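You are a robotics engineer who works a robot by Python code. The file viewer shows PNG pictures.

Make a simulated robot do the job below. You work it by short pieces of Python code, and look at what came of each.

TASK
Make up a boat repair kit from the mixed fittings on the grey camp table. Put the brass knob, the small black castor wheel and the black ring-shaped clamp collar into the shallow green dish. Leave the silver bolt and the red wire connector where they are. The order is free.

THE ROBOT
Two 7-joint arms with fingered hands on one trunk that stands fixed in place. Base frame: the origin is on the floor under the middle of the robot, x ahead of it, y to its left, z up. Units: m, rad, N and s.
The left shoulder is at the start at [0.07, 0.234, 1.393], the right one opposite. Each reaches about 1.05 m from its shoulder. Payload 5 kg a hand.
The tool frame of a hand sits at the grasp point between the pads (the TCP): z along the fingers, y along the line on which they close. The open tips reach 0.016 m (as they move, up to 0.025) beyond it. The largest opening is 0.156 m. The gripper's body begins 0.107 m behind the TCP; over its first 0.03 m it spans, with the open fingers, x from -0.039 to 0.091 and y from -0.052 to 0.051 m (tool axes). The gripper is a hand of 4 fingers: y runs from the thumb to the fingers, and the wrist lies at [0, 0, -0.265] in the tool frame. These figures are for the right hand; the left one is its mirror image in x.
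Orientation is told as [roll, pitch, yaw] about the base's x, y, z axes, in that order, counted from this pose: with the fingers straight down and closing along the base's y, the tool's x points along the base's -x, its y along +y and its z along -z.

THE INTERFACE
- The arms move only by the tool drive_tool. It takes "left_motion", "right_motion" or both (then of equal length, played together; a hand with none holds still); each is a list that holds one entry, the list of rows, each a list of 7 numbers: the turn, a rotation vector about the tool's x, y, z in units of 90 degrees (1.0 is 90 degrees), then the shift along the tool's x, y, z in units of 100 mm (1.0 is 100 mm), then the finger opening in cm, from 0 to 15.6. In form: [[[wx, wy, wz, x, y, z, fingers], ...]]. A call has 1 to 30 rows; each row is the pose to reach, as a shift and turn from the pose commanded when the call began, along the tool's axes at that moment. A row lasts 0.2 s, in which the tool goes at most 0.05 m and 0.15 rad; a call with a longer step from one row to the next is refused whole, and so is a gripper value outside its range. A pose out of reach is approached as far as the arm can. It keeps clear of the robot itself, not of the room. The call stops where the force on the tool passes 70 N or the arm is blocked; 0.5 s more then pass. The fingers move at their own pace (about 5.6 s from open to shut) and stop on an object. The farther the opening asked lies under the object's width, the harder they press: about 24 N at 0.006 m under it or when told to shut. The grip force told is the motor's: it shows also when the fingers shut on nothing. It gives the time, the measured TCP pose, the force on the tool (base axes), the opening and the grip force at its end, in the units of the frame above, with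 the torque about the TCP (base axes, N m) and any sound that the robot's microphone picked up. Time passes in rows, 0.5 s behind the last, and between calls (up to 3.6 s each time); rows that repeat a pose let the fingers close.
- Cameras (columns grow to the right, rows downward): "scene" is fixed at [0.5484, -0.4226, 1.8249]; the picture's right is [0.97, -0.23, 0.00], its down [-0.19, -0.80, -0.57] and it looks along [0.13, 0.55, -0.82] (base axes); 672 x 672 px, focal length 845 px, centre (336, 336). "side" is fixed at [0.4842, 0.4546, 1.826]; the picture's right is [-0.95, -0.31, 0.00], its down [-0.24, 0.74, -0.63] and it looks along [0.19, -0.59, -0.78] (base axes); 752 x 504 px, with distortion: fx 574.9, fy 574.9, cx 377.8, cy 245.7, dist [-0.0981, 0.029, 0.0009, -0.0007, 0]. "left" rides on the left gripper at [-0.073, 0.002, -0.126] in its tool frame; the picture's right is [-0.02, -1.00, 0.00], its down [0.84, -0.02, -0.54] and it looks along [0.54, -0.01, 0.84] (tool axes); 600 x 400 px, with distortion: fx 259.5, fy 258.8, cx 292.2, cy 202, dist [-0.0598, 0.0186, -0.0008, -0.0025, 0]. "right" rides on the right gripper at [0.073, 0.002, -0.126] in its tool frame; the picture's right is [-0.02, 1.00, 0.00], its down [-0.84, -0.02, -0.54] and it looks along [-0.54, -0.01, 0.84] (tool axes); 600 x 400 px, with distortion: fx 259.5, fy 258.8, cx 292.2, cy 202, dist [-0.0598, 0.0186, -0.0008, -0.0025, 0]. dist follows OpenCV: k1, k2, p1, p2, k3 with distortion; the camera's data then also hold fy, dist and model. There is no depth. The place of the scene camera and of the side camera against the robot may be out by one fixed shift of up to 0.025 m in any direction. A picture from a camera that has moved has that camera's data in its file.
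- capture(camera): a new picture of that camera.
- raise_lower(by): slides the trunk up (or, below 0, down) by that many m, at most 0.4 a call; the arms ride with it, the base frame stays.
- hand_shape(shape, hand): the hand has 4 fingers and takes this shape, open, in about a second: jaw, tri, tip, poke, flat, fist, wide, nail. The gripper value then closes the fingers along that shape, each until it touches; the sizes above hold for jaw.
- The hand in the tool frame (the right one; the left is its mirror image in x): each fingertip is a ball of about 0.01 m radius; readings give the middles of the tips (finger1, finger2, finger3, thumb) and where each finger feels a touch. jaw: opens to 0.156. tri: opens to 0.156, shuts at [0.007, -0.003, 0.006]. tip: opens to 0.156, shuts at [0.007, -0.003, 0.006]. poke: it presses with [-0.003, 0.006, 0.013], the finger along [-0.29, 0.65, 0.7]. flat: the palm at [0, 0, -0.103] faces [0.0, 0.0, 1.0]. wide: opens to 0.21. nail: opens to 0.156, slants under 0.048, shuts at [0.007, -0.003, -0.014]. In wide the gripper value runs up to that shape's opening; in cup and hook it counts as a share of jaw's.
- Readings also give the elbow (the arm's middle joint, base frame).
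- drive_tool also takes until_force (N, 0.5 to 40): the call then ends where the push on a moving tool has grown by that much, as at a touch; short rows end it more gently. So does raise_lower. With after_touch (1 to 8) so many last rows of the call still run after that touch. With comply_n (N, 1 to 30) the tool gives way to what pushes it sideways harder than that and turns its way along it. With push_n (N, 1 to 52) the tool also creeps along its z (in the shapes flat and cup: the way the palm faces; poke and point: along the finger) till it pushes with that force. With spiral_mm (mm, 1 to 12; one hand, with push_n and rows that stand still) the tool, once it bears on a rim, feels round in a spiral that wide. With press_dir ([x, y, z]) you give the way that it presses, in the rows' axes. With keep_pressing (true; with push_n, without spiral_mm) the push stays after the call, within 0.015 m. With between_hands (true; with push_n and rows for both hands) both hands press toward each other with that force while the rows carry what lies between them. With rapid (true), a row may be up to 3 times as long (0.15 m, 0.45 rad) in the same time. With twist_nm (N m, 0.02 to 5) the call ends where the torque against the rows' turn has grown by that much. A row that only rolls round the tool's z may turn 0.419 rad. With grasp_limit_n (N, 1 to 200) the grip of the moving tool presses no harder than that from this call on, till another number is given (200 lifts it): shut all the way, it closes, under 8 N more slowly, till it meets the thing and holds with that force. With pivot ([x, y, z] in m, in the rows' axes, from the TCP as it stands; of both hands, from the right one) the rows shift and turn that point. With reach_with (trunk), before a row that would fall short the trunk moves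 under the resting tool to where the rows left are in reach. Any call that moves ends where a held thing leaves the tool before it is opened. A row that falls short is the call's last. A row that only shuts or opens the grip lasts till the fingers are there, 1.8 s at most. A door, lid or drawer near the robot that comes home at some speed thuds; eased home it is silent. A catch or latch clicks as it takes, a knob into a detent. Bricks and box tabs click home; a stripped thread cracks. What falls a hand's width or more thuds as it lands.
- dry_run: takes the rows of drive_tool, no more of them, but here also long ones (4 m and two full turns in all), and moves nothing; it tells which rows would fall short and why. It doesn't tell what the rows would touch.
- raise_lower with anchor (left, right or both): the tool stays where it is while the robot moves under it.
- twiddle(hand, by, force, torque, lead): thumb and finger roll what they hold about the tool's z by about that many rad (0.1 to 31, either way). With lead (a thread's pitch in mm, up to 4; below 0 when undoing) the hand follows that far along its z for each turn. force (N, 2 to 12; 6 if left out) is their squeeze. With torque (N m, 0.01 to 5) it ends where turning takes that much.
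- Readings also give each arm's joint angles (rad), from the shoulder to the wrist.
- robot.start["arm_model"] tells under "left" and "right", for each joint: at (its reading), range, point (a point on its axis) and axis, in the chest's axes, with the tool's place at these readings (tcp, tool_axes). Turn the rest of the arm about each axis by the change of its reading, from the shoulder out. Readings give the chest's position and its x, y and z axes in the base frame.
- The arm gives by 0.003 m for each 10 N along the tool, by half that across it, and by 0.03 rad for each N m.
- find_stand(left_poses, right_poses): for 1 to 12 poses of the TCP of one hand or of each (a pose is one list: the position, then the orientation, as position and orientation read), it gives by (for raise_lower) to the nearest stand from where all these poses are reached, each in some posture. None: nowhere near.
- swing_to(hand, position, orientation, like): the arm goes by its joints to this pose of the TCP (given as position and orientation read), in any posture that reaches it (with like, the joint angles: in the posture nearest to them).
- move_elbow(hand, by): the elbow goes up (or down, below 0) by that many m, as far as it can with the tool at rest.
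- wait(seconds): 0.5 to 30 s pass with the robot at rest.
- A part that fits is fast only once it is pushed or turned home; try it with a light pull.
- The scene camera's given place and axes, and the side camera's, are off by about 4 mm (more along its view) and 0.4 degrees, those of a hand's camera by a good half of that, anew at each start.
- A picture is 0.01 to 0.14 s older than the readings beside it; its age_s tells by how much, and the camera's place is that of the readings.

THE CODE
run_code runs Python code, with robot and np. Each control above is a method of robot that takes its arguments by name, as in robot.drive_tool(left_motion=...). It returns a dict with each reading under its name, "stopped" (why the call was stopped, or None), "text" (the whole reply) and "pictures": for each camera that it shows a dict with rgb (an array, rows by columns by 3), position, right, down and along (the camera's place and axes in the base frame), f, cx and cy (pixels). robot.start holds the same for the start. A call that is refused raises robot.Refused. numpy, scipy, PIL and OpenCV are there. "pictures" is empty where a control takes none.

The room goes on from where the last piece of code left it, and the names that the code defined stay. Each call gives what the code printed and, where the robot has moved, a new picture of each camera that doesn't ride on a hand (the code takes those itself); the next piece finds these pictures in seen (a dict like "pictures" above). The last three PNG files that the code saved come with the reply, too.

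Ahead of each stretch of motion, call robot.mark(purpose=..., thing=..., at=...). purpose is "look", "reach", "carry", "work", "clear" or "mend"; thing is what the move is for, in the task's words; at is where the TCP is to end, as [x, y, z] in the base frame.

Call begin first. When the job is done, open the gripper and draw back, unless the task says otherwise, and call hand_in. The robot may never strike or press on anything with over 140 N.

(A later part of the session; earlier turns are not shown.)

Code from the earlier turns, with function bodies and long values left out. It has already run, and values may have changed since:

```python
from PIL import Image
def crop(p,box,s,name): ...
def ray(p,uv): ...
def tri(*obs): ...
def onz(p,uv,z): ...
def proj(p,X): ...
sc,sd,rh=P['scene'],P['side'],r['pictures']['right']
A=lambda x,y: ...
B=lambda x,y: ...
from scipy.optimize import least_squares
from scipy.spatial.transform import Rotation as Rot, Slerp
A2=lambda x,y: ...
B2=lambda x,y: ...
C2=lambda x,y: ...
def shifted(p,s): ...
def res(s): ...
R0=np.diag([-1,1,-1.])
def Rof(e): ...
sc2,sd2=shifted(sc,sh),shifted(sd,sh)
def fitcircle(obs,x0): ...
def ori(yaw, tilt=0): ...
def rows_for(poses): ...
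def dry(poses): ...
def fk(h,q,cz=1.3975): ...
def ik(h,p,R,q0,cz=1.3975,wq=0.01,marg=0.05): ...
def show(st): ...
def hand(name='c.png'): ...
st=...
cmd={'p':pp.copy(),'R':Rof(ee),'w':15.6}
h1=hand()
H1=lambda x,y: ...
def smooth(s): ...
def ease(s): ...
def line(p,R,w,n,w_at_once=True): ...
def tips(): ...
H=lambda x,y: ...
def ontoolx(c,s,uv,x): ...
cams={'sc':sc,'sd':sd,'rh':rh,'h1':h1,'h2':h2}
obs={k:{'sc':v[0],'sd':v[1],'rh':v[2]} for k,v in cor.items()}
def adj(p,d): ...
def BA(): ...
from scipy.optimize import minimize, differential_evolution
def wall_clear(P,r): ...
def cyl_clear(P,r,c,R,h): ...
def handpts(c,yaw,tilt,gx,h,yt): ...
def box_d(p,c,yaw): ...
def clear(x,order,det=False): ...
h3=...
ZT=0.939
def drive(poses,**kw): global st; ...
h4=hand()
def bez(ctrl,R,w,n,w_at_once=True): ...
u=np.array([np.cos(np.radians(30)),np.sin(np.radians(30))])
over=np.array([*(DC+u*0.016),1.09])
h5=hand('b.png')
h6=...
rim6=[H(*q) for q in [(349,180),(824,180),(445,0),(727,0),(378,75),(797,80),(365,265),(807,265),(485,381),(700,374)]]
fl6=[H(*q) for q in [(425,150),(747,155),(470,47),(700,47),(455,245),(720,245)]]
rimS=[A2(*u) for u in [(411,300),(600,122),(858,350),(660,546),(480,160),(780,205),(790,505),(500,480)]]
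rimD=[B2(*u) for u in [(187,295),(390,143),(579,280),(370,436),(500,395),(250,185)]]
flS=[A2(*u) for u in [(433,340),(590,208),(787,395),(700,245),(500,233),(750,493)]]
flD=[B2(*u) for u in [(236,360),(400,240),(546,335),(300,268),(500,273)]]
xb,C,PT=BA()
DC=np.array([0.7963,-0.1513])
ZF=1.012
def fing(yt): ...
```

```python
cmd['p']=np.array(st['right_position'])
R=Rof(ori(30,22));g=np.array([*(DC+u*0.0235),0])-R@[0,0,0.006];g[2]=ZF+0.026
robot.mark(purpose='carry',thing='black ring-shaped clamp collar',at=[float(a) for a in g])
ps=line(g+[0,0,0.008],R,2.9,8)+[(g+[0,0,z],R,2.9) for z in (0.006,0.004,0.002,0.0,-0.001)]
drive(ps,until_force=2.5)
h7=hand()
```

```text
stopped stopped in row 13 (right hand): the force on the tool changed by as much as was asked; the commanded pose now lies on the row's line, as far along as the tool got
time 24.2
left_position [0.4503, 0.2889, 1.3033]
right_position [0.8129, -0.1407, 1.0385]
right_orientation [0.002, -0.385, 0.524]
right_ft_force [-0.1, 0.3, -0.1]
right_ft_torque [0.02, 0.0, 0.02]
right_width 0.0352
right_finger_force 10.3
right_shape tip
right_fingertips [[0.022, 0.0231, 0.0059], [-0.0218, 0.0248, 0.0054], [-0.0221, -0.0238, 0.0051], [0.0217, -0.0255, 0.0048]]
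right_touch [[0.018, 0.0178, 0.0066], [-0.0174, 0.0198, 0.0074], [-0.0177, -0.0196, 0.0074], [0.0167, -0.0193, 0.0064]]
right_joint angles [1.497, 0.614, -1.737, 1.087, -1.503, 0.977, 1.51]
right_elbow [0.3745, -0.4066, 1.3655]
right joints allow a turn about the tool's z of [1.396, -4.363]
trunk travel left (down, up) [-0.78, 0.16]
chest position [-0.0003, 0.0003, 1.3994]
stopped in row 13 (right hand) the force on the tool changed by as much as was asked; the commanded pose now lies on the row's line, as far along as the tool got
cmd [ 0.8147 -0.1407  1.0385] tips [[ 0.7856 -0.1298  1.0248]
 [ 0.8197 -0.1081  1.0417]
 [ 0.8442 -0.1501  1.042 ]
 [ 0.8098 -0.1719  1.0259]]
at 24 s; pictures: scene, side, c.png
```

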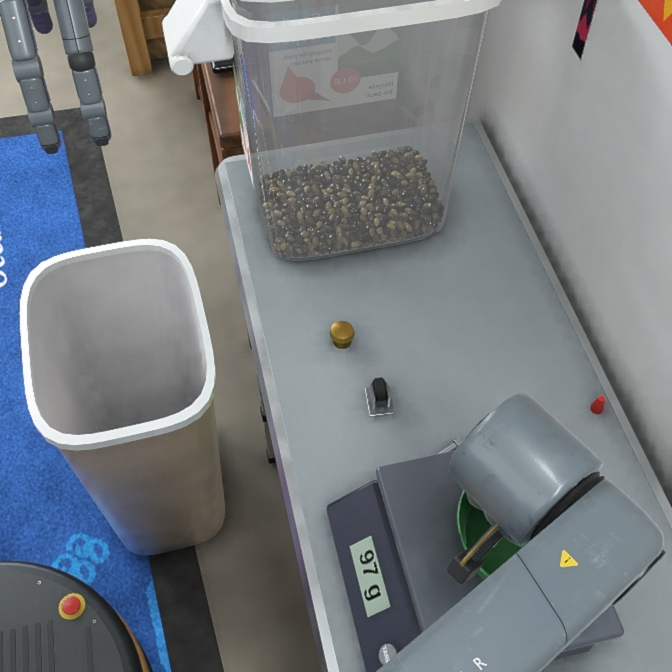

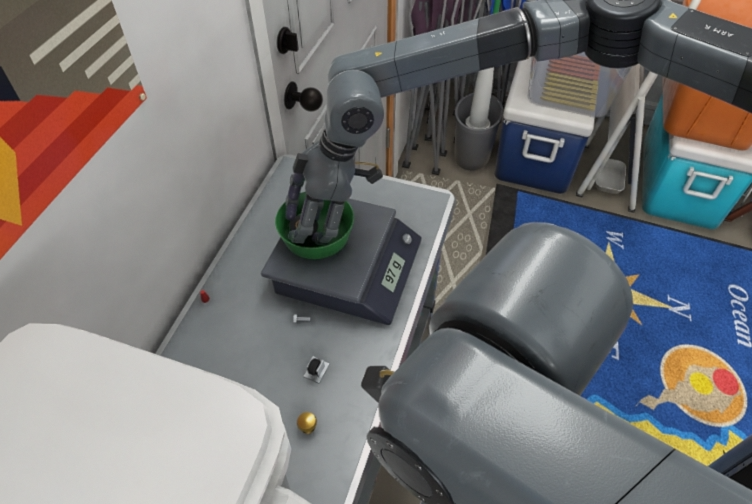

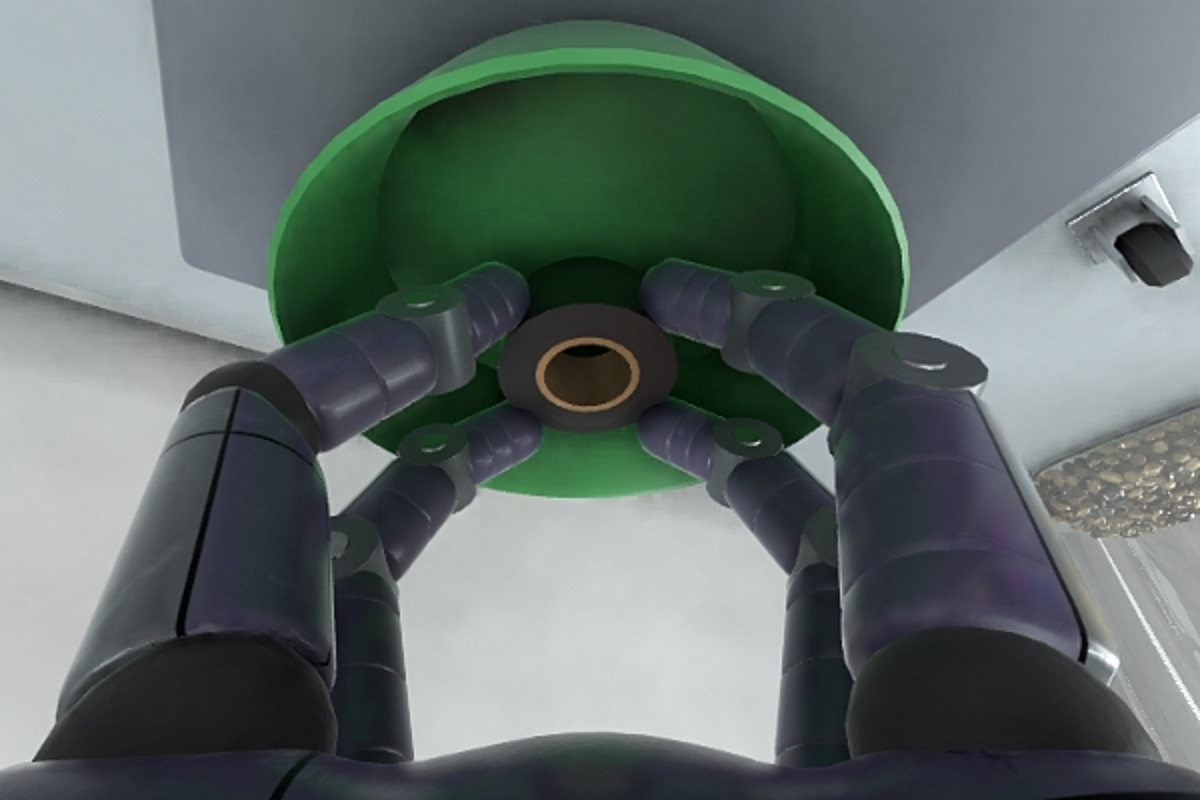

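```python
rim7=[H(*q) for q in [(267,270),(909,270),(590,47),(420,80),(760,80),(310,165),(865,165),(590,498),(385,450),(800,440)]]
def circ_at(c,pts,z):
    Q=np.array([onz(c,q,z)[:2] for q in pts]);s=least_squares(lambda x:np.hypot(*(Q-x[:2]).T)-x[2],[*Q.mean(0),0.05]);return s.x,s.fun.round(4)
for z in [1.049,1.051,1.053]:
    print(z,circ_at(h7,rim7,z),circ_at(h6,rim6,z))
a=Image.fromarray(sd['rgb']).crop((260,150,380,280)).resize((600,650),Image.BICUBIC)
b=Image.fromarray(seen['side']['rgb']).crop((260,150,380,280)).resize((600,650),Image.BICUBIC)
Image.fromarray(np.hstack([np.array(a),np.array(b)])).save('a.png')
```

```text
1.049 (array([ 0.8006, -0.1474,  0.0716]), array([-0.0001,  0.0003,  0.0001,  0.0002,  0.0002, -0.0002, -0.0005, -0.0001,  0.0001, -0.    ])) (array([ 0.7979, -0.1515,  0.071 ]), array([-0.    ,  0.0002, -0.    , -0.0001, -0.0003, -0.0003,  0.0006,  0.0006, -0.0002, -0.0005]))
1.051 (array([ 0.7984, -0.1487,  0.0697]), array([-0.0001,  0.0003,  0.0001,  0.0003,  0.0002, -0.0002, -0.0006, -0.    ,  0.0001, -0.    ])) (array([ 0.7969, -0.1521,  0.07  ]), array([-0.    ,  0.0002, -0.0001, -0.0001, -0.0002, -0.0003,  0.0006,  0.0006, -0.0002, -0.0005]))
1.053 (array([ 0.7962, -0.1499,  0.0679]), array([-0.0001,  0.0002,  0.0001,  0.0002,  0.0002, -0.0002, -0.0005, -0.0001,  0.0001,  0.    ])) (array([ 0.7959, -0.1527,  0.0691]), array([ 0.    ,  0.0002, -0.0001, -0.0001, -0.0002, -0.0003,  0.0005,  0.0006, -0.0002, -0.0005]))
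at 24 s; pictures: a.png
```

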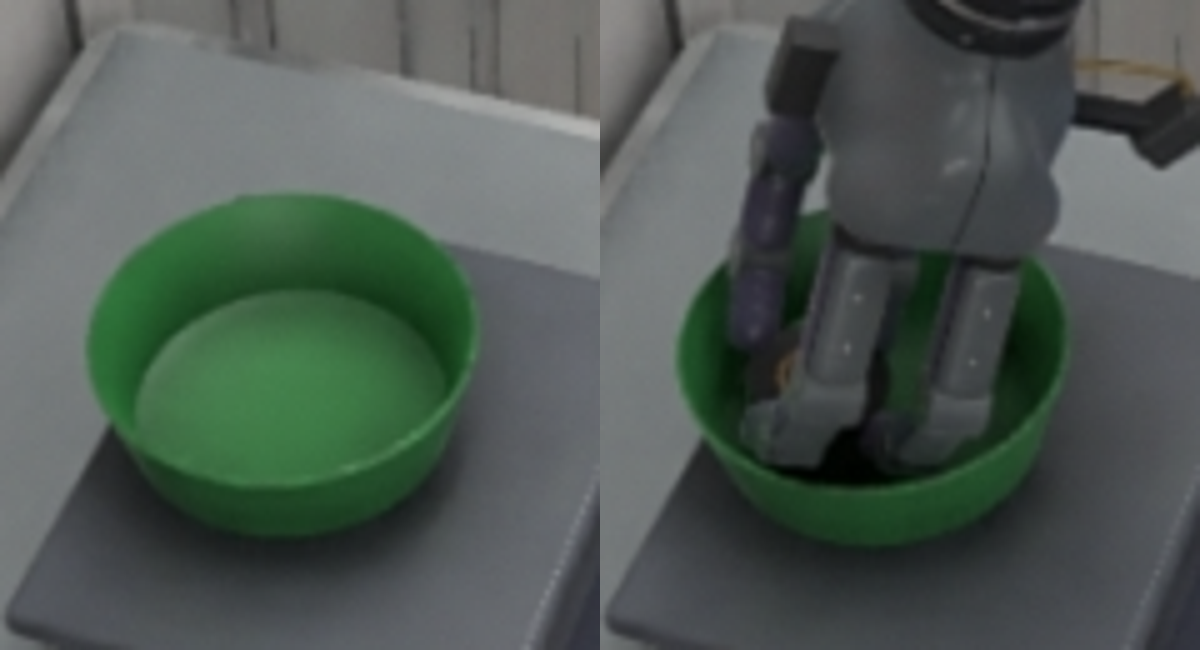

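```python
U=np.array([*u,0]);p0=cmd['p'].copy();R=cmd['R']
out=p0-U*0.014+[0,0,0.055]
ps=[(p0-U*0.001+[0,0,0.0003],R,3.9),(p0-U*0.002+[0,0,0.0008],R,4.3),(p0-U*0.002+[0,0,0.001],R,4.3),(p0-U*0.0025+[0,0,0.003],R,4.3),(p0-U*0.003+[0,0,0.008],R,4.6),(p0-U*0.004+[0,0,0.016],R,4.6),(p0-U*0.007+[0,0,0.028],R,4.6),(p0-U*0.011+[0,0,0.043],R,4.6),(out,R,4.6)]
robot.mark(purpose='clear',thing='black ring-shaped clamp collar',at=[float(a) for a in out])
drive(ps)
h8=hand()
```

```text
stopped None
time 26.6
left_position [0.4502, 0.2889, 1.3033]
right_position [0.8005, -0.1461, 1.0964]
right_orientation [0.002, -0.385, 0.524]
right_ft_force [0.4, 0.4, 0.5]
right_ft_torque [-0.01, -0.02, 0.01]
right_width 0.046
right_finger_force 0.0
right_shape tip
right_fingertips [[0.0224, 0.0319, 0.0064], [-0.0221, 0.0324, 0.0059], [-0.0222, -0.0319, 0.0055], [0.022, -0.0323, 0.0062]]
right_joint angles [1.573, 0.679, -1.714, 1.183, -1.504, 1.054, 1.545]
right_elbow [0.3646, -0.4282, 1.3882]
right joints allow a turn about the tool's z of [1.396, -4.538]
trunk travel left (down, up) [-0.78, 0.16]
chest position [-0.0004, 0.0003, 1.3994]
cmd [ 0.8026 -0.1477  1.0935] tips [[ 0.7686 -0.1277  1.0821]
 [ 0.8039 -0.1067  1.0993]
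 [ 0.8361 -0.1624  1.0996]
 [ 0.801  -0.1831  1.0823]]
at 27 s; pictures: scene, side, c.png
```

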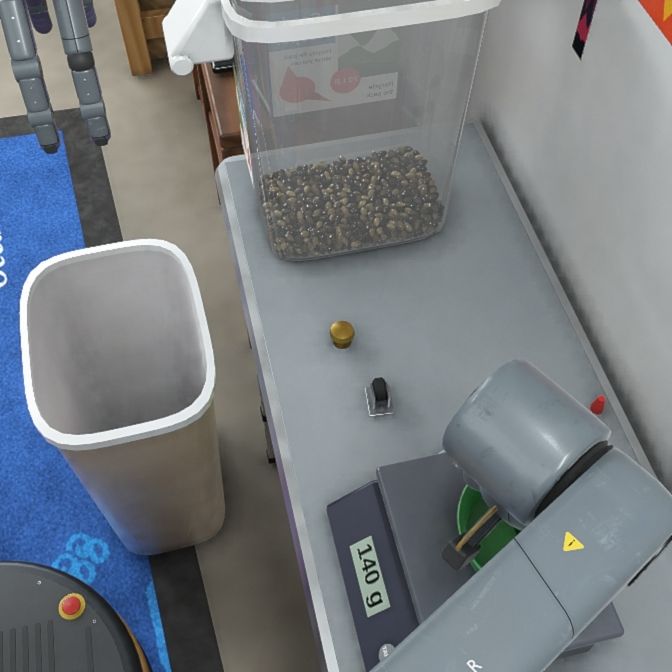

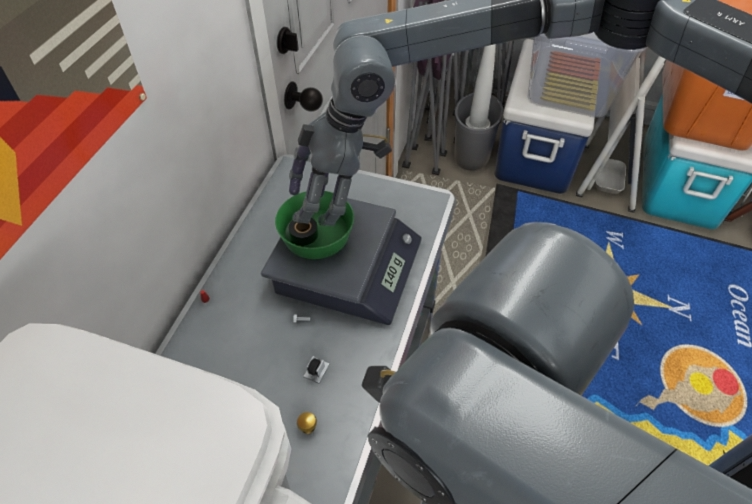

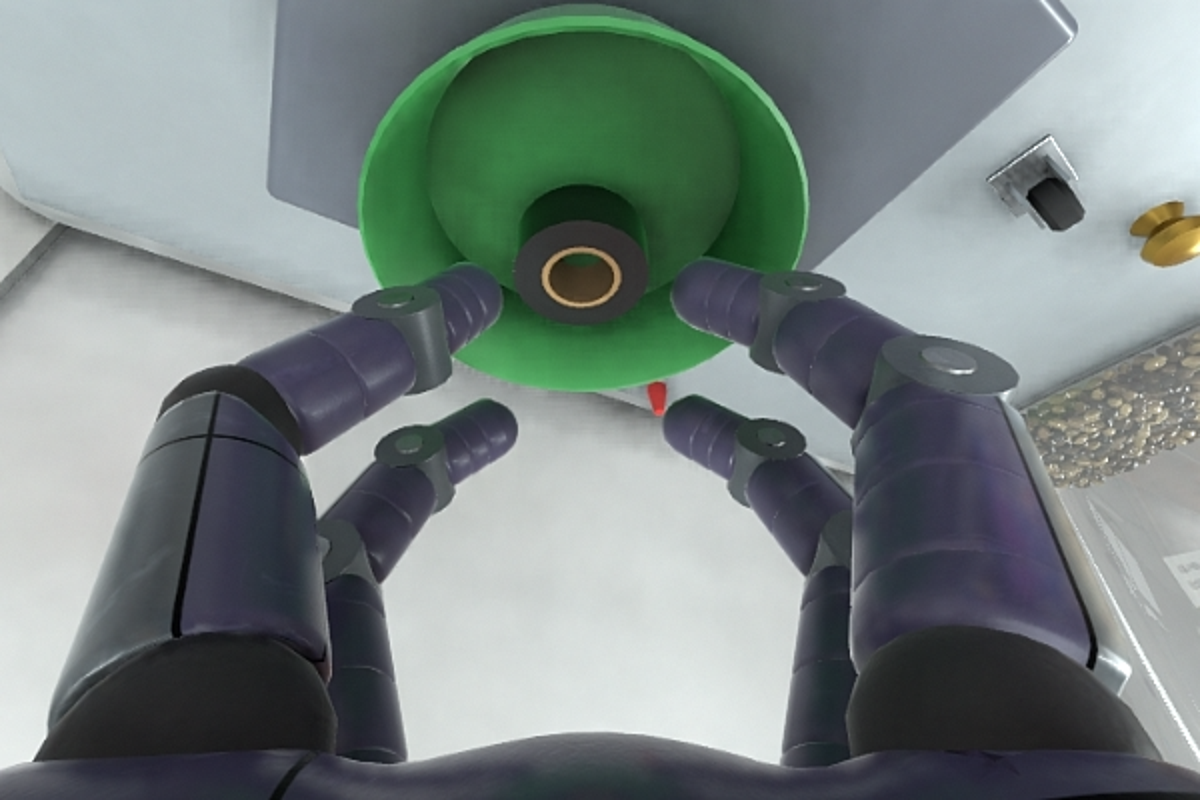

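```python
rim8=[H(*q) for q in [(358,205),(809,200),(583,16),(440,62),(728,62),(385,115),(783,115),(583,391),(480,370),(700,364)]]
print('rim',circ_at(h8,rim8,1.051))
print('floor',circ_at(h8,[H(*q) for q in [(428,165),(740,165),(465,68),(705,68),(452,243),(715,243)]],1.0115))
print('ring',circ_at(h8,[H(*q) for q in [(514,275),(649,275),(581,325),(581,220)]],1.033))
# knob
K6=lambda x,y:(480+x/9-.5,70+y/9-.5)
print('knob head top edge',fitcircle([(h1,[H1(*q) for q in [(812,510),(998,470),(885,573),(920,408),(850,440),(970,530)]]),(h5,[H(*q) for q in [(775,55),(815,109),(897,35),(870,85),(790,12)]]),(h4,[H(*q) for q in [(812,75),(865,140),(980,20),(945,100),(835,15)]]),(sc2,[A(*q) for q in [(152,252),(272,255),(211,203),(211,298)]])],[0.691,0.174,0.96,0.015]))
print('knob base',fitcircle([(h1,[H1(*q) for q in [(885,341),(820,375),(935,365),(797,425)]]),(sc2,[A(*q) for q in [(211,344),(167,318),(256,318)]]),(h6,[K6(*q) for q in [(800,545),(880,452),(990,405),(1032,430)]])],[0.691,0.174,0.94,0.012]))
print('fork',tri((h1,H1(266,170)),(h6,K6(395,200)),(sc2,A(370,643))),tri((h1,H1(196,268)),(h6,K6(235,322)),(sc2,A(443,635))))
print('fork top',tri((h1,H1(258,238)),(sc2,A(372,598)),(sd2,B(617,420))),tri((h1,H1(197,340)),(sc2,A(449,590))),tri((h1,H1(392,322)),(sc2,A(357,518)),(sd2,B(583,485))))
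for k in ['c1','c2','c3']: print(k,onz(h1,obs[k]['h1'],0.9405),onz(sc2,obs[k]['sc'],0.9405))
```

```text
rim (array([ 0.7971, -0.1484,  0.0694]), array([ 0.0004,  0.0003, -0.0001, -0.0004, -0.0004,  0.0002,  0.0003, -0.0001, -0.0002, -0.    ]))
floor (array([ 0.7974, -0.1479,  0.0571]), array([-0.0005, -0.0005, -0.    ,  0.0005,  0.0004,  0.0001]))
ring (array([ 0.8166, -0.139 ,  0.0255]), array([-0., -0.,  0.,  0.]))
knob head top edge (array([0.691 , 0.1759, 0.9574, 0.0146]), np.float64(0.002))
knob base (array([0.6906, 0.1724, 0.9377, 0.0118]), np.float64(0.0016))
fork (array([0.7039, 0.0678, 0.9401]), [0.0004, 0.0016, 0.0015]) (array([0.7214, 0.0653, 0.941 ]), [0.0005, 0.0018, 0.0014])
fork top (array([0.7056, 0.0686, 0.9575]), [0.0007, 0.0021, 0.0017]) (array([0.722 , 0.0664, 0.9588]), [0.0008, 0.0008]) (array([0.7071, 0.0906, 0.9582]), [0.0001, 0.0017, 0.0016])
c1 [0.6966 0.0595 0.9405] [0.6956 0.0576 0.9405]
c2 [0.7257 0.0563 0.9405] [0.7246 0.055  0.9405]
c3 [0.7019 0.0984 0.9405] [0.6998 0.0963 0.9405]
at 27 s; pictures: none, as the robot has not moved
```

```python
DC=np.array([0.7975,-0.1482]);ZF=1.0115;CR=np.array([19.3,9.1])
def fing(yt):
    o=[]
    for x in(22,-22):
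        for sg in(1,-1):
            dy=np.interp(yt,[10,24,44],[20,18,14]);dz=np.interp(yt,[10,44],[19,22]);ym=np.interp(yt,[10,44],[48,61])
            if x==22 and sg==-1: dy-=6;dz+=6
            for s in(0,.33,.66,1): o.append([x,sg*(yt+dy*s),6-dz*s,10+1.5*s])
            for s in(.25,.5): o.append([x,sg*(yt+dy+(ym-yt-dy)*s),6-dz-37*s,11.5])
            o+= [[x+5,sg*yt,17,1.5],[x-5,sg*yt,17,1.5]]
    return np.array(o)
FK,FC=fing(25.5),fing(20)
def hp(c,yaw,tilt,roll,h,F):
    R=Rot.from_euler('xyz',np.radians([roll,-tilt,yaw])).as_matrix()@R0
    return (F[:,:3]-[22,0,6])@R.T+[c[0],c[1],h],F[:,3]
def box_clear(P,r,c,yaw,half,h):
    a=np.radians(yaw);uu=np.array([np.cos(a),np.sin(a)]);vv=np.array([-uu[1],uu[0]])
    d=np.stack([np.abs((P[:,:2]-c)@uu)-half[0],np.abs((P[:,:2]-c)@vv)-half[1],P[:,2]-h],1)
    return np.linalg.norm(np.maximum(d,0),axis=1)+np.minimum(d.max(1),0)-r
def clear2(x,order,det=False):
    ck,cc=x[0:2],x[2:4];out={}
    Hk=hp(ck,x[4],x[6],0,16,FK);Hc=hp(cc,x[5],x[7],0,16.5,FC)
    out['kwall']=wall_clear(*Hk).min()-5;out['cwall']=wall_clear(*Hc).min()-5
    out['k-r']=cyl_clear(*Hk,CR,25.6,22).min();out['c-r']=cyl_clear(*Hc,CR,25.6,22).min()
    if order=='kc': out['c-k']=cyl_clear(*Hc,ck,15,21).min()
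    else: out['k-c']=box_clear(*Hk,cc,x[5],(12,9),28).min()
    out['rk']=np.linalg.norm(CR-ck)-40.6;out['rc']=box_d(CR,cc,x[5])-25.6;out['kc']=box_d(ck,cc,x[5])-12
    a=np.radians(x[5]);uu=np.array([np.cos(a),np.sin(a)]);vv=np.array([-uu[1],uu[0]])
    out['cw']=54-max(np.linalg.norm(cc+i*19.5*uu+j*14.5*vv) for i in(1,-1) for j in(1,-1));out['kw']=54-np.linalg.norm(ck)-12
    return out if det else min(out.values())
for order in ['kc','ck']:
  for seed,tm in[(1,30),(2,30),(3,30),(4,60)]:
    bnd=[(-45,45)]*4+[(-65,230),(-65,230),(0,tm),(0,tm)]
    s=differential_evolution(lambda x:-clear2(x,order),bnd,seed=seed,maxiter=250,popsize=12,tol=1e-3,polish=False)
    print(order,round(-s.fun,1),s.x.round(0),{k:round(float(v),1) for k,v in clear2(s.x,order,True).items()})
```

```text
kc -2.1 [ -4. -21. -27.   4.  71. -16.  23.  23.] {'kwall': -2.1, 'cwall': -2.1, 'k-r': -2.1, 'c-r': -2.1, 'c-k': -1.1, 'rk': -2.1, 'rc': -2.1, 'kc': -2.0, 'cw': 4.5, 'kw': 20.2}
kc -1.8 [-20.   7. -10. -25. -28.  62.  24.  23.] {'kwall': -1.8, 'cwall': -1.8, 'k-r': -1.8, 'c-r': -1.8, 'c-k': -1.4, 'rk': -1.4, 'rc': -1.8, 'kc': -1.8, 'cw': 5.1, 'kw': 20.9}
kc -2.1 [ -4. -21. -27.   4.  71. -16.  23.  23.] {'kwall': -2.1, 'cwall': -2.1, 'k-r': -2.1, 'c-r': -2.1, 'c-k': -1.1, 'rk': -2.1, 'rc': -2.1, 'kc': -2.1, 'cw': 4.5, 'kw': 20.2}
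kc -1.2 [-23.  16. -14. -20. 157.  49.  60.  24.] {'kwall': -1.2, 'cwall': -1.2, 'k-r': -1.1, 'c-r': -1.1, 'c-k': -1.1, 'rk': 2.7, 'rc': -1.2, 'kc': 4.6, 'cw': 6.8, 'kw': 13.6}
ck -1.8 [-20.   7. -12. -21. -28.  49.  24.  23.] {'kwall': -1.8, 'cwall': -1.8, 'k-r': -1.8, 'c-r': -1.8, 'k-c': -0.3, 'rk': -1.5, 'rc': -1.8, 'kc': -1.8, 'cw': 6.4, 'kw': 21.0}
ck -2.1 [ -4. -21. -27.   4.  71. -16.  23.  23.] {'kwall': -2.1, 'cwall': -2.1, 'k-r': -2.1, 'c-r': -2.1, 'k-c': -2.1, 'rk': -2.1, 'rc': -2.0, 'kc': -1.9, 'cw': 4.5, 'kw': 20.2}
ck -1.8 [-20.   7. -12. -21. -28.  50.  24.  23.] {'kwall': -1.8, 'cwall': -1.8, 'k-r': -1.8, 'c-r': -1.8, 'k-c': -0.2, 'rk': -1.5, 'rc': -1.8, 'kc': -1.8, 'cw': 6.4, 'kw': 21.0}
ck -1.2 [-35.  14. -17. -17. 159.  38.  60.  24.] {'kwall': -1.2, 'cwall': -0.6, 'k-r': 1.9, 'c-r': -1.2, 'k-c': -0.9, 'rk': 14.3, 'rc': -1.0, 'kc': 8.9, 'cw': 7.8, 'kw': 4.0}
at 27 s; pictures: none, as the robot has not moved
```

```python
FK,FC=fing(25.5),fing(19.5)
def clear3(x,order,det=False):
    ck,cc=x[0:2],x[2:4];out={}
    Hk=hp(ck,x[4],x[6],0,17.5,FK);Hc=hp(cc,x[5],x[7],0,19.5,FC)
    out['kwall']=wall_clear(*Hk).min()-4;out['cwall']=wall_clear(*Hc).min()-4
    out['k-r']=cyl_clear(*Hk,CR,25.6,22).min();out['c-r']=cyl_clear(*Hc,CR,25.6,22).min()
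    if order=='kc': out['c-k']=cyl_clear(*Hc,ck,15,21).min()
    else: out['k-c']=box_clear(*Hk,cc,x[5],(12,9),28).min()
    out['rk']=np.linalg.norm(CR-ck)-40.6;out['rc']=box_d(CR,cc,x[5])-25.6;out['kc']=box_d(ck,cc,x[5])-(15 if order=='kc' else 12)
    a=np.radians(x[5]);uu=np.array([np.cos(a),np.sin(a)]);vv=np.array([-uu[1],uu[0]])
    out['cw']=54-max(np.linalg.norm(cc+i*19.5*uu+j*14.5*vv) for i in(1,-1) for j in(1,-1));out['kw']=54-np.linalg.norm(ck)-12
    return out if det else min(out.values())
for order in ['kc','ck']:
  for yb in [[(-65,30),(30,130)],[(30,130),(-65,30)]]:
    bnd=[(-45,45)]*4+yb+[(0,30),(0,30)]
    s=differential_evolution(lambda x:-clear3(x,order),bnd,seed=1,maxiter=300,popsize=12,tol=1e-3,polish=False)
    print(order,round(-s.fun,1),s.x.round(1),{k:round(float(v),1) for k,v in clear3(s.x,order,True).items()})
cmd['p']=np.array(st['right_position'])
cas=np.array([0.7135,0.0778,ZT+0.019])
for t in [18,20]:
    R=Rof(ori(83,t));g=cas-R@[0.022,0,0.006]
    ps=bez([[0.77,-0.09,1.14],[0.715,0.09,1.15],g+[0,0,0.05]],R,3.6,14);print(g,dry(ps+[(g,R,3.6)]))
    print(ik('right',g,R,np.array(st['right_joint angles']),1.402),'cam',g+R@[0.095,0,-0.11])
```

```text
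kc -0.3 [-20.8   5.4  -5.2 -30.  -23.4  71.6  23.8  21. ] {'kwall': -0.3, 'cwall': -0.3, 'k-r': -0.3, 'c-r': -0.3, 'c-k': 0.7, 'rk': -0.3, 'rc': -0.3, 'kc': -0.3, 'cw': 0.9, 'kw': 20.5}
kc -0.5 [ -7.2 -21.  -29.3   9.9  62.4 -27.   23.5  20.7] {'kwall': -0.5, 'cwall': -0.5, 'k-r': -0.5, 'c-r': -0.5, 'c-k': 0.5, 'rk': -0.5, 'rc': -0.5, 'kc': -0.5, 'cw': 0.5, 'kw': 19.8}
ck -0.1 [-20.7   3.4  -9.  -26.  -18.1  55.2  24.1  21.2] {'kwall': -0.1, 'cwall': -0.1, 'k-r': -0.1, 'c-r': -0.1, 'k-c': -0.1, 'rk': -0.1, 'rc': -0.1, 'kc': -0.1, 'cw': 3.1, 'kw': 21.0}
ck -0.6 [ -6.4 -21.5 -29.2  10.6  64.7 -28.2  23.4  20.5] {'kwall': -0.6, 'cwall': -0.6, 'k-r': -0.6, 'c-r': -0.6, 'k-c': -0.6, 'rk': -0.6, 'rc': -0.6, 'kc': 4.0, 'cw': 0.3, 'kw': 19.6}
[0.7158 0.0967 0.9705] every row is in reach
right fingertips at the last pose, as now bent (base frame): [[0.681, 0.08, 0.957], [0.686, 0.122, 0.97], [0.75, 0.114, 0.97], [0.745, 0.072, 0.957]]
(array([ 1.3477,  0.2065, -1.68  ,  0.8797, -1.403 ,  1.093 ,  0.7295]), np.float64(6.246160255067929e-06), np.float64(2.236758067502991e-05)) cam [ 0.7007 -0.0267  1.0458]
[0.7158 0.0963 0.9712] every row is in reach
right fingertips at the last pose, as now bent (base frame): [[0.681, 0.08, 0.957], [0.686, 0.121, 0.972], [0.75, 0.114, 0.972], [0.745, 0.073, 0.957]]
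(array([ 1.3353,  0.2313, -1.666 ,  0.902 , -1.3911,  1.0698,  0.7142]), np.float64(5.983314067299635e-06), np.float64(2.201707102353733e-05)) cam [ 0.7003 -0.0297  1.042 ]
at 27 s; pictures: scene, side
```

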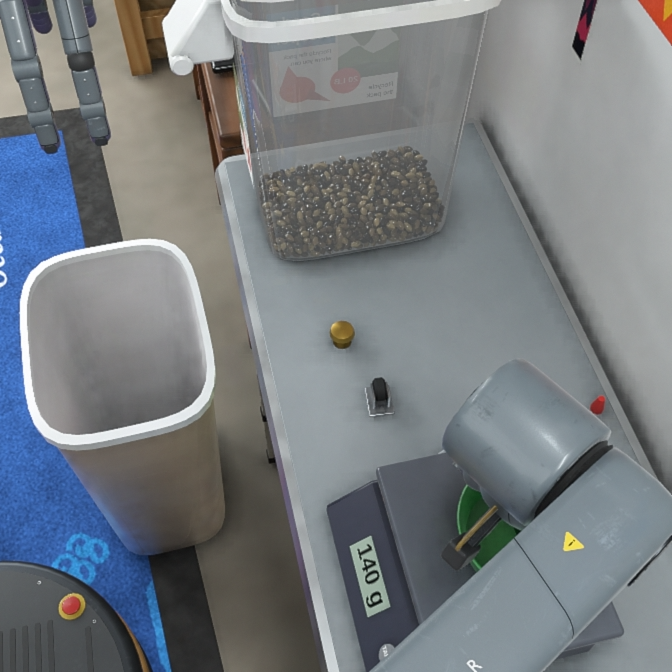

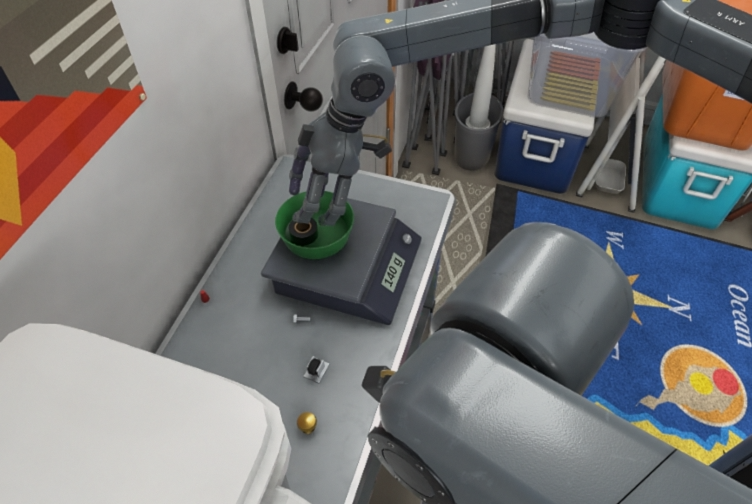

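```python
R=Rof(ori(83,21));g=cas-R@[0.022,0,0.006]
ps=bez([[0.77,-0.09,1.13],[0.715,0.09,1.13],g+[0,0,0.04]],R,3.4,13)
robot.mark(purpose='reach',thing='small black castor wheel',at=[float(a) for a in g])
drive(ps)
h9=hand()
print((proj(h9,np.array([cas,cas+[0,0,0.01],PT['c1'],PT['c2']]))+.5)*2)
crop(h9,(230,40,360,170),8,'a.png')
```

```text
stopped None
time 29.6
left_position [0.4503, 0.2891, 1.3033]
right_position [0.716, 0.0943, 1.0117]
right_orientation [0.008, -0.362, 1.451]
right_ft_force [-0.3, 0.2, -0.3]
right_ft_torque [0.0, 0.0, 0.02]
right_width 0.034
right_finger_force 0.0
right_shape tip
right_fingertips [[0.0219, 0.0256, 0.0066], [-0.0227, 0.0264, 0.0063], [-0.0213, -0.026, 0.0061], [0.0222, -0.0274, 0.0059]]
right_joint angles [1.388, 0.267, -1.662, 0.96, -1.361, 1.103, 0.735]
right_elbow [0.4094, -0.294, 1.3281]
right joints allow a turn about the tool's z of [2.269, -3.665]
trunk travel left (down, up) [-0.78, 0.16]
chest position [-0.0003, 0.0005, 1.3991]
cmd [0.7157 0.0961 1.0115] tips [[0.6884 0.0793 0.998 ]
 [0.6925 0.1207 1.014 ]
 [0.7444 0.1132 1.0133]
 [0.7409 0.0726 0.9981]]
[[586.5517 214.3811]
 [587.0886 233.6461]
 [628.4452 129.809 ]
 [533.149  133.8832]]
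at 30 s; pictures: scene, side, c.png, a.png
```

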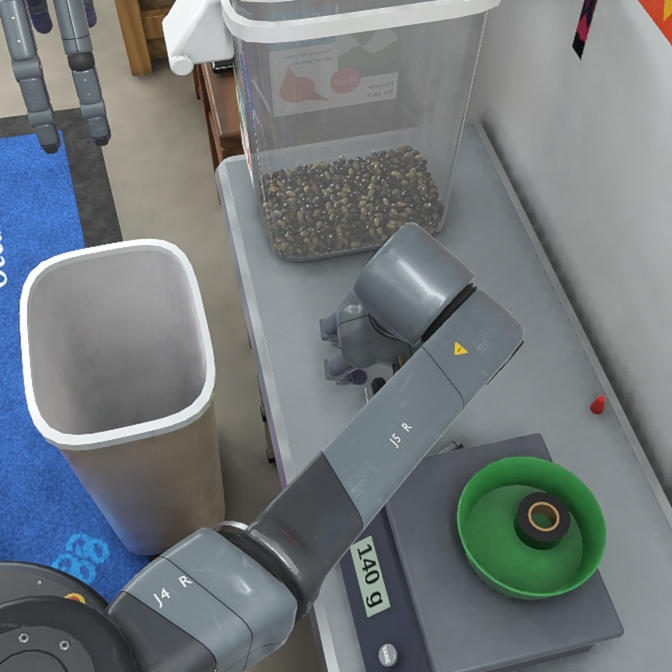

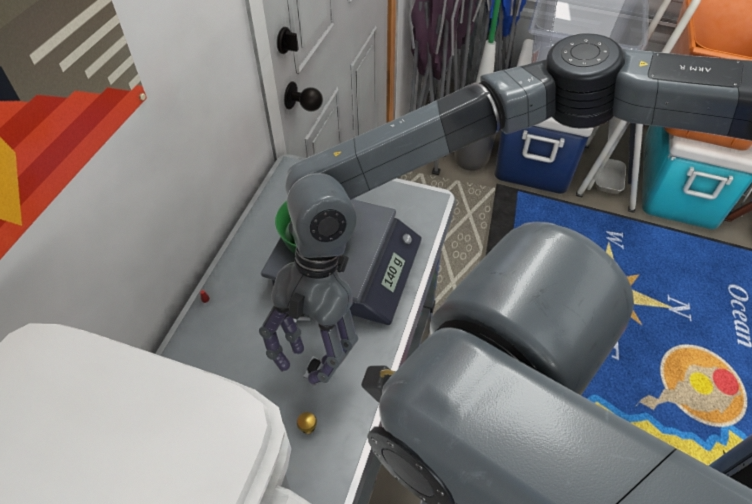

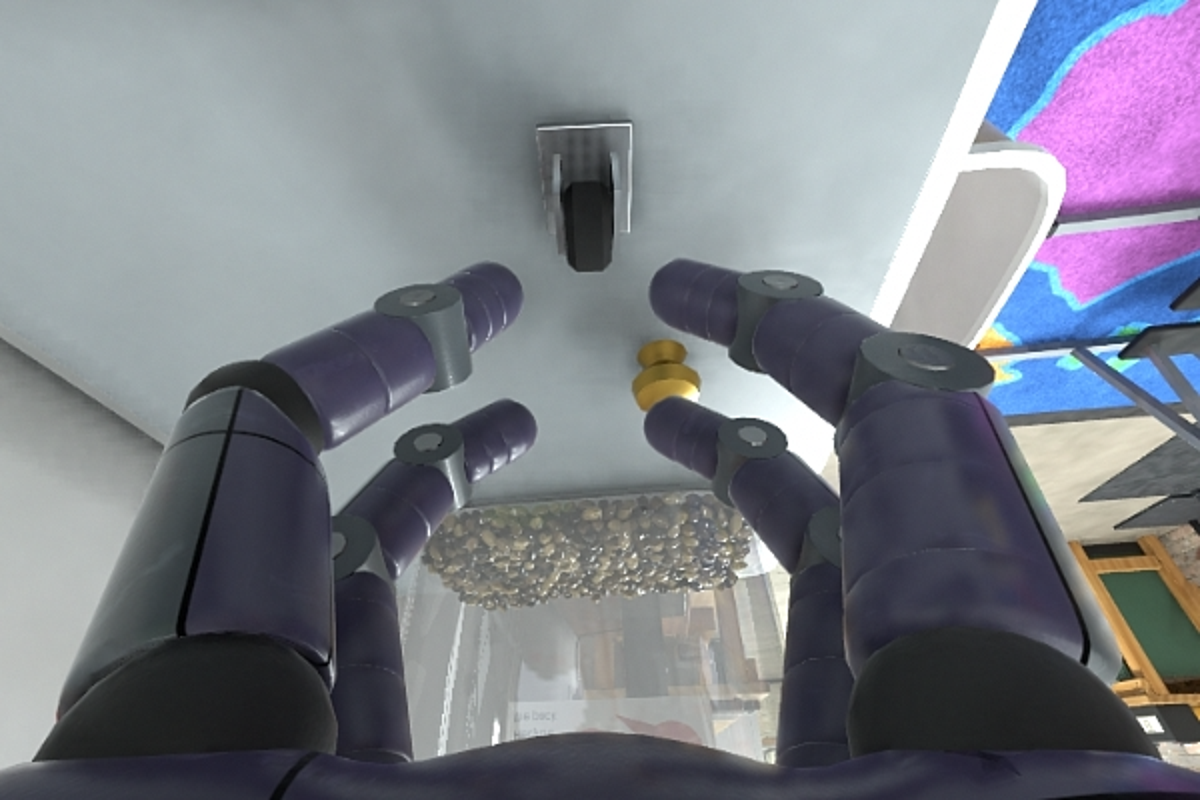

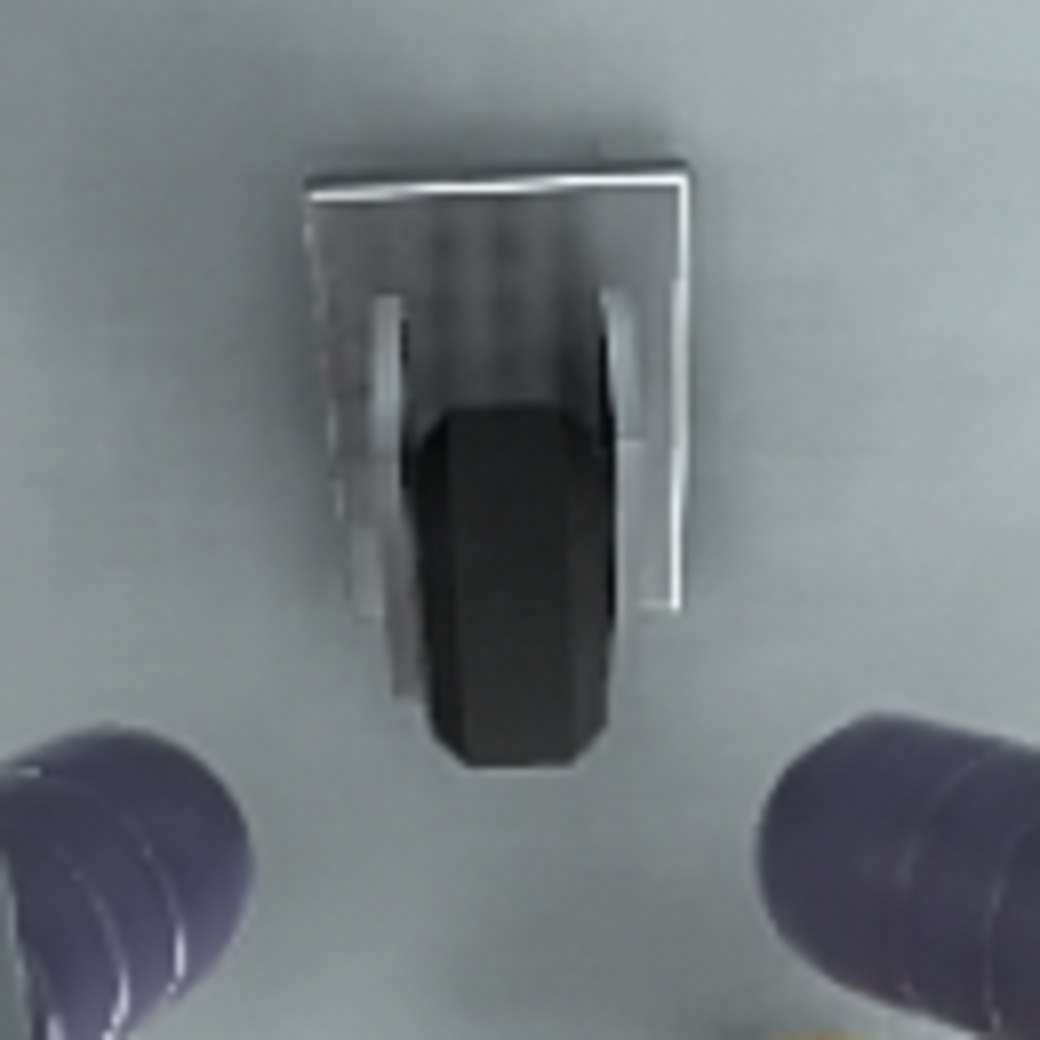

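```python
H9=lambda x,y:(230+x/8-.5,40+y/8-.5)
pl=np.array([onz(h9,H9(*q),0.9405) for q in [(305,194),(690,178),(680,608),(350,617)]]);print(pl,pl.mean(0))
print(tri((h9,H9(630,440)),(h1,H1(258,238)),(sd2,B(617,420))),tri((h9,H9(386,455)),(h1,H1(197,340))))
cas=np.array([*pl.mean(0)[:2],ZT+0.018])
cmd['p']=(cmd['p']+np.array(st['right_position']))/2
R=Rof(ori(83,21));g=cas-R@[0.022,0,0.006]
robot.mark(purpose='reach',thing='small black castor wheel',at=[float(a) for a in g])
ps=line(g,R,2.7,6,False)+[(g,R,2.0),(g,R,1.2),(g,R,1.2)]
drive(ps,grasp_limit_n=10)
h10=hand()
```

```text
[[0.7258 0.0573 0.9405]
 [0.6966 0.0603 0.9405]
 [0.7003 0.0988 0.9405]
 [0.73   0.0953 0.9405]] [0.7132 0.0779 0.9405]
(array([0.705 , 0.0691, 0.9601]), [0.0019, 0.0014, 0.0019]) (array([0.7207, 0.066 , 0.9636]), [0.0, 0.0])
stopped None
time 32.3
left_position [0.4502, 0.289, 1.3033]
right_position [0.7158, 0.0952, 0.9692]
right_orientation [0.006, -0.362, 1.449]
right_ft_force [0.6, -0.5, -0.1]
right_mean force [0.17, 0.12, -0.04]
right_ft_torque [0.0, -0.01, 0.02]
right_width 0.0168
right_finger_force 9.9
right_shape tip
right_fingertips [[0.0218, 0.0153, 0.0057], [-0.0217, 0.0075, 0.0017], [-0.0225, -0.0077, 0.0023], [0.022, -0.0186, 0.0065]]
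right_touch [[0.022, 0.009, 0.0058], None, None, [0.0226, -0.0115, 0.0054]]
right_joint angles [1.33, 0.239, -1.672, 0.906, -1.372, 1.056, 0.702]
right_elbow [0.4072, -0.2836, 1.308]
right joints allow a turn about the tool's z of [2.269, -3.665]
trunk travel left (down, up) [-0.78, 0.16]
chest position [-0.0004, 0.0004, 1.3991]
cmd [0.7154 0.0962 0.9705] tips [[0.6983 0.0788 0.9562]
 [0.7109 0.1168 0.9753]
 [0.7261 0.116  0.975 ]
 [0.732  0.0748 0.9552]]
at 32 s; pictures: scene, side, c.png
```

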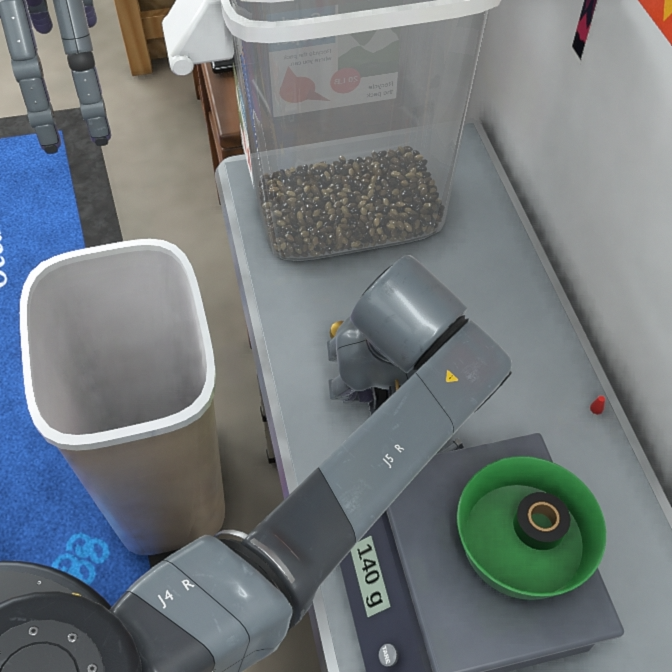

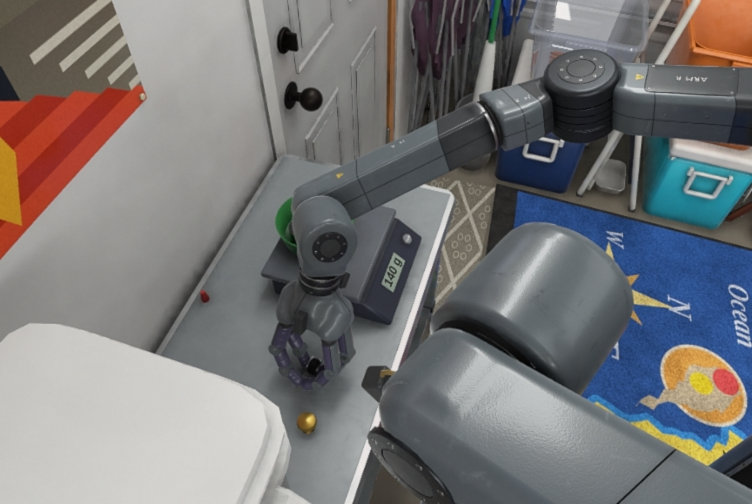

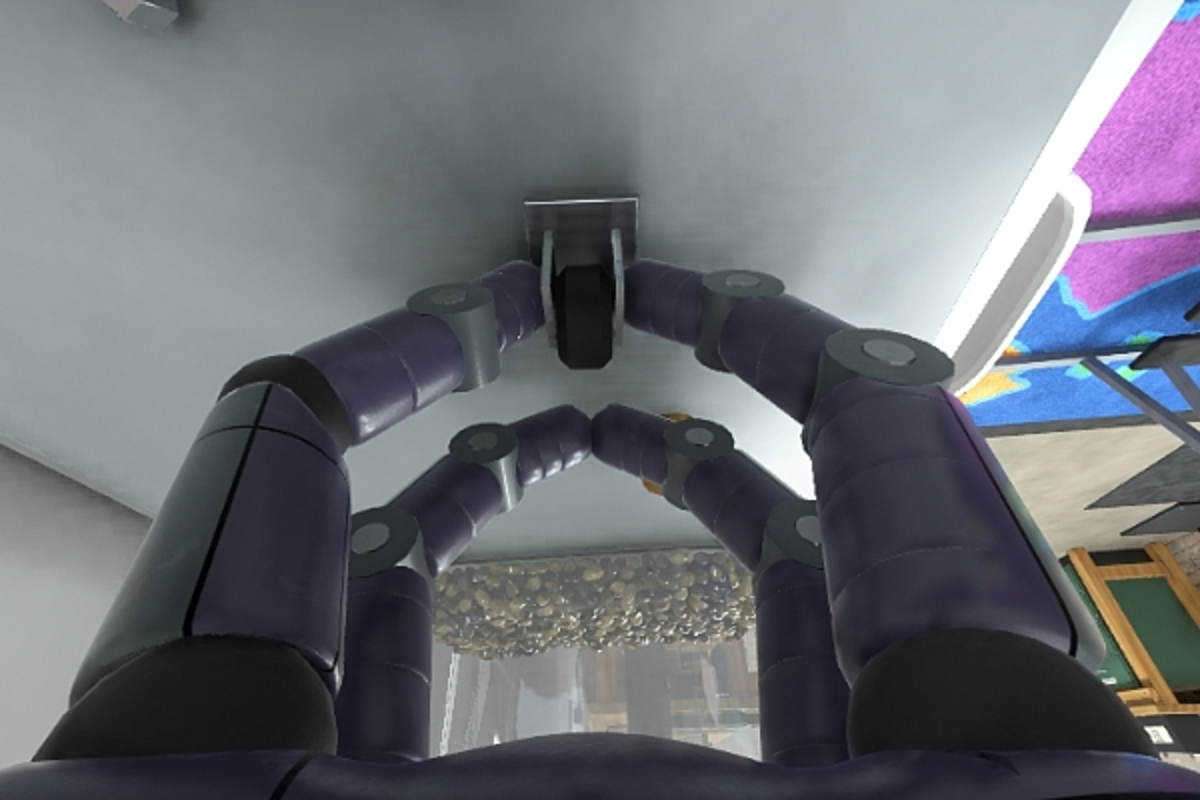

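```python
Rm=Rof(st['right_orientation']);ct=Rm.T@(np.array([0.7135,0.0779,ZT])-np.array(st['right_position']));print('castor base in tool',ct)
Rc=Rof(ori(58,24));cpos=np.array([*(DC+[-0.0095,-0.0275]),ZF]);gc=cpos-Rc@ct
robot.mark(purpose='carry',thing='small black castor wheel',at=[float(a) for a in gc])
drive(line(cmd['p']+[0,0,0.035],cmd['R'],1.2,4))
if st['stopped'] is None and st['right_touch'][0] is not None and st['right_touch'][3] is not None:
    ps=bez([[0.718,0.09,1.13],[0.77,-0.06,1.14],gc+[0,0,0.055]],Rc,1.2,13)
    d=dry(ps);print(d,[(p[0]+p[1]@ct).round(3) for p in ps])
    if 'short' not in d:
        drive(ps);h11=hand()
```

```text
castor base in tool [0.027  0.     0.0221]
stopped None
time 33.4
left_position [0.4502, 0.289, 1.3033]
right_position [0.7144, 0.0956, 1.0042]
right_orientation [0.004, -0.362, 1.449]
right_ft_force [-0.5, -0.2, -0.3]
right_ft_torque [0.0, -0.01, -0.03]
right_width 0.0165
right_finger_force 10.1
right_shape tip
right_fingertips [[0.0218, 0.0153, 0.0057], [-0.0217, 0.0075, 0.0017], [-0.0225, -0.0077, 0.0023], [0.022, -0.0186, 0.0065]]
right_touch [[0.022, 0.0084, 0.0052], None, None, [0.0226, -0.0111, 0.0054]]
right_joint angles [1.377, 0.265, -1.662, 0.962, -1.372, 1.093, 0.74]
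right_elbow [0.4106, -0.2949, 1.3207]
right joints allow a turn about the tool's z of [2.269, -3.665]
trunk travel left (down, up) [-0.78, 0.16]
chest position [-0.0004, 0.0004, 1.3991]
cmd [0.7154 0.0962 1.0055] tips [[0.697  0.0792 0.9912]
 [0.7095 0.1172 1.0103]
 [0.7247 0.1164 1.01  ]
 [0.7306 0.0752 0.9903]]
every row is in reach
right fingertips at the last pose, as now bent (base frame): [[0.773, -0.169, 1.082], [0.8, -0.141, 1.104], [0.813, -0.149, 1.103], [0.802, -0.187, 1.082]] [array([0.714, 0.078, 0.991]), array([0.715, 0.073, 1.011]), array([0.718, 0.063, 1.033]), array([0.723, 0.045, 1.054]), array([0.731, 0.022, 1.07 ]), array([ 0.74 , -0.006,  1.082]), array([ 0.749, -0.036,  1.088]), array([ 0.758, -0.065,  1.089]), array([ 0.766, -0.094,  1.088]), array([ 0.773, -0.12 ,  1.084]), array([ 0.78 , -0.143,  1.078]), array([ 0.785, -0.162,  1.072]), array([ 0.788, -0.176,  1.066])]
stopped None
time 36.5
left_position [0.4503, 0.2886, 1.3034]
right_position [0.796, -0.1628, 1.0971]
right_orientation [0.001, -0.416, 1.012]
right_ft_force [0.6, -0.6, -0.1]
right_ft_torque [0.01, 0.02, 0.04]
right_width 0.0165
right_finger_force 9.7
right_shape tip
right_fingertips [[0.0218, 0.0153, 0.0057], [-0.0217, 0.0075, 0.0017], [-0.0225, -0.0077, 0.0023], [0.022, -0.0186, 0.0065]]
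right_touch [[0.0219, 0.0084, 0.0059], None, None, [0.0224, -0.011, 0.0062]]
right_joint angles [1.475, 0.703, -1.6, 1.068, -1.319, 1.131, 0.852]
right_elbow [0.3608, -0.4361, 1.3687]
right joints allow a turn about the tool's z of [2.094, -3.84]
trunk travel left (down, up) [-0.78, 0.16]
chest position [-0.0003, -0.0, 1.3999]
cmd [ 0.7964 -0.1624  1.0976] tips [[ 0.7737 -0.1696  1.0831]
 [ 0.8005 -0.1414  1.1043]
 [ 0.8139 -0.1486  1.1041]
 [ 0.8025 -0.1875  1.0822]]
at 36 s; pictures: scene, side, c.png
```

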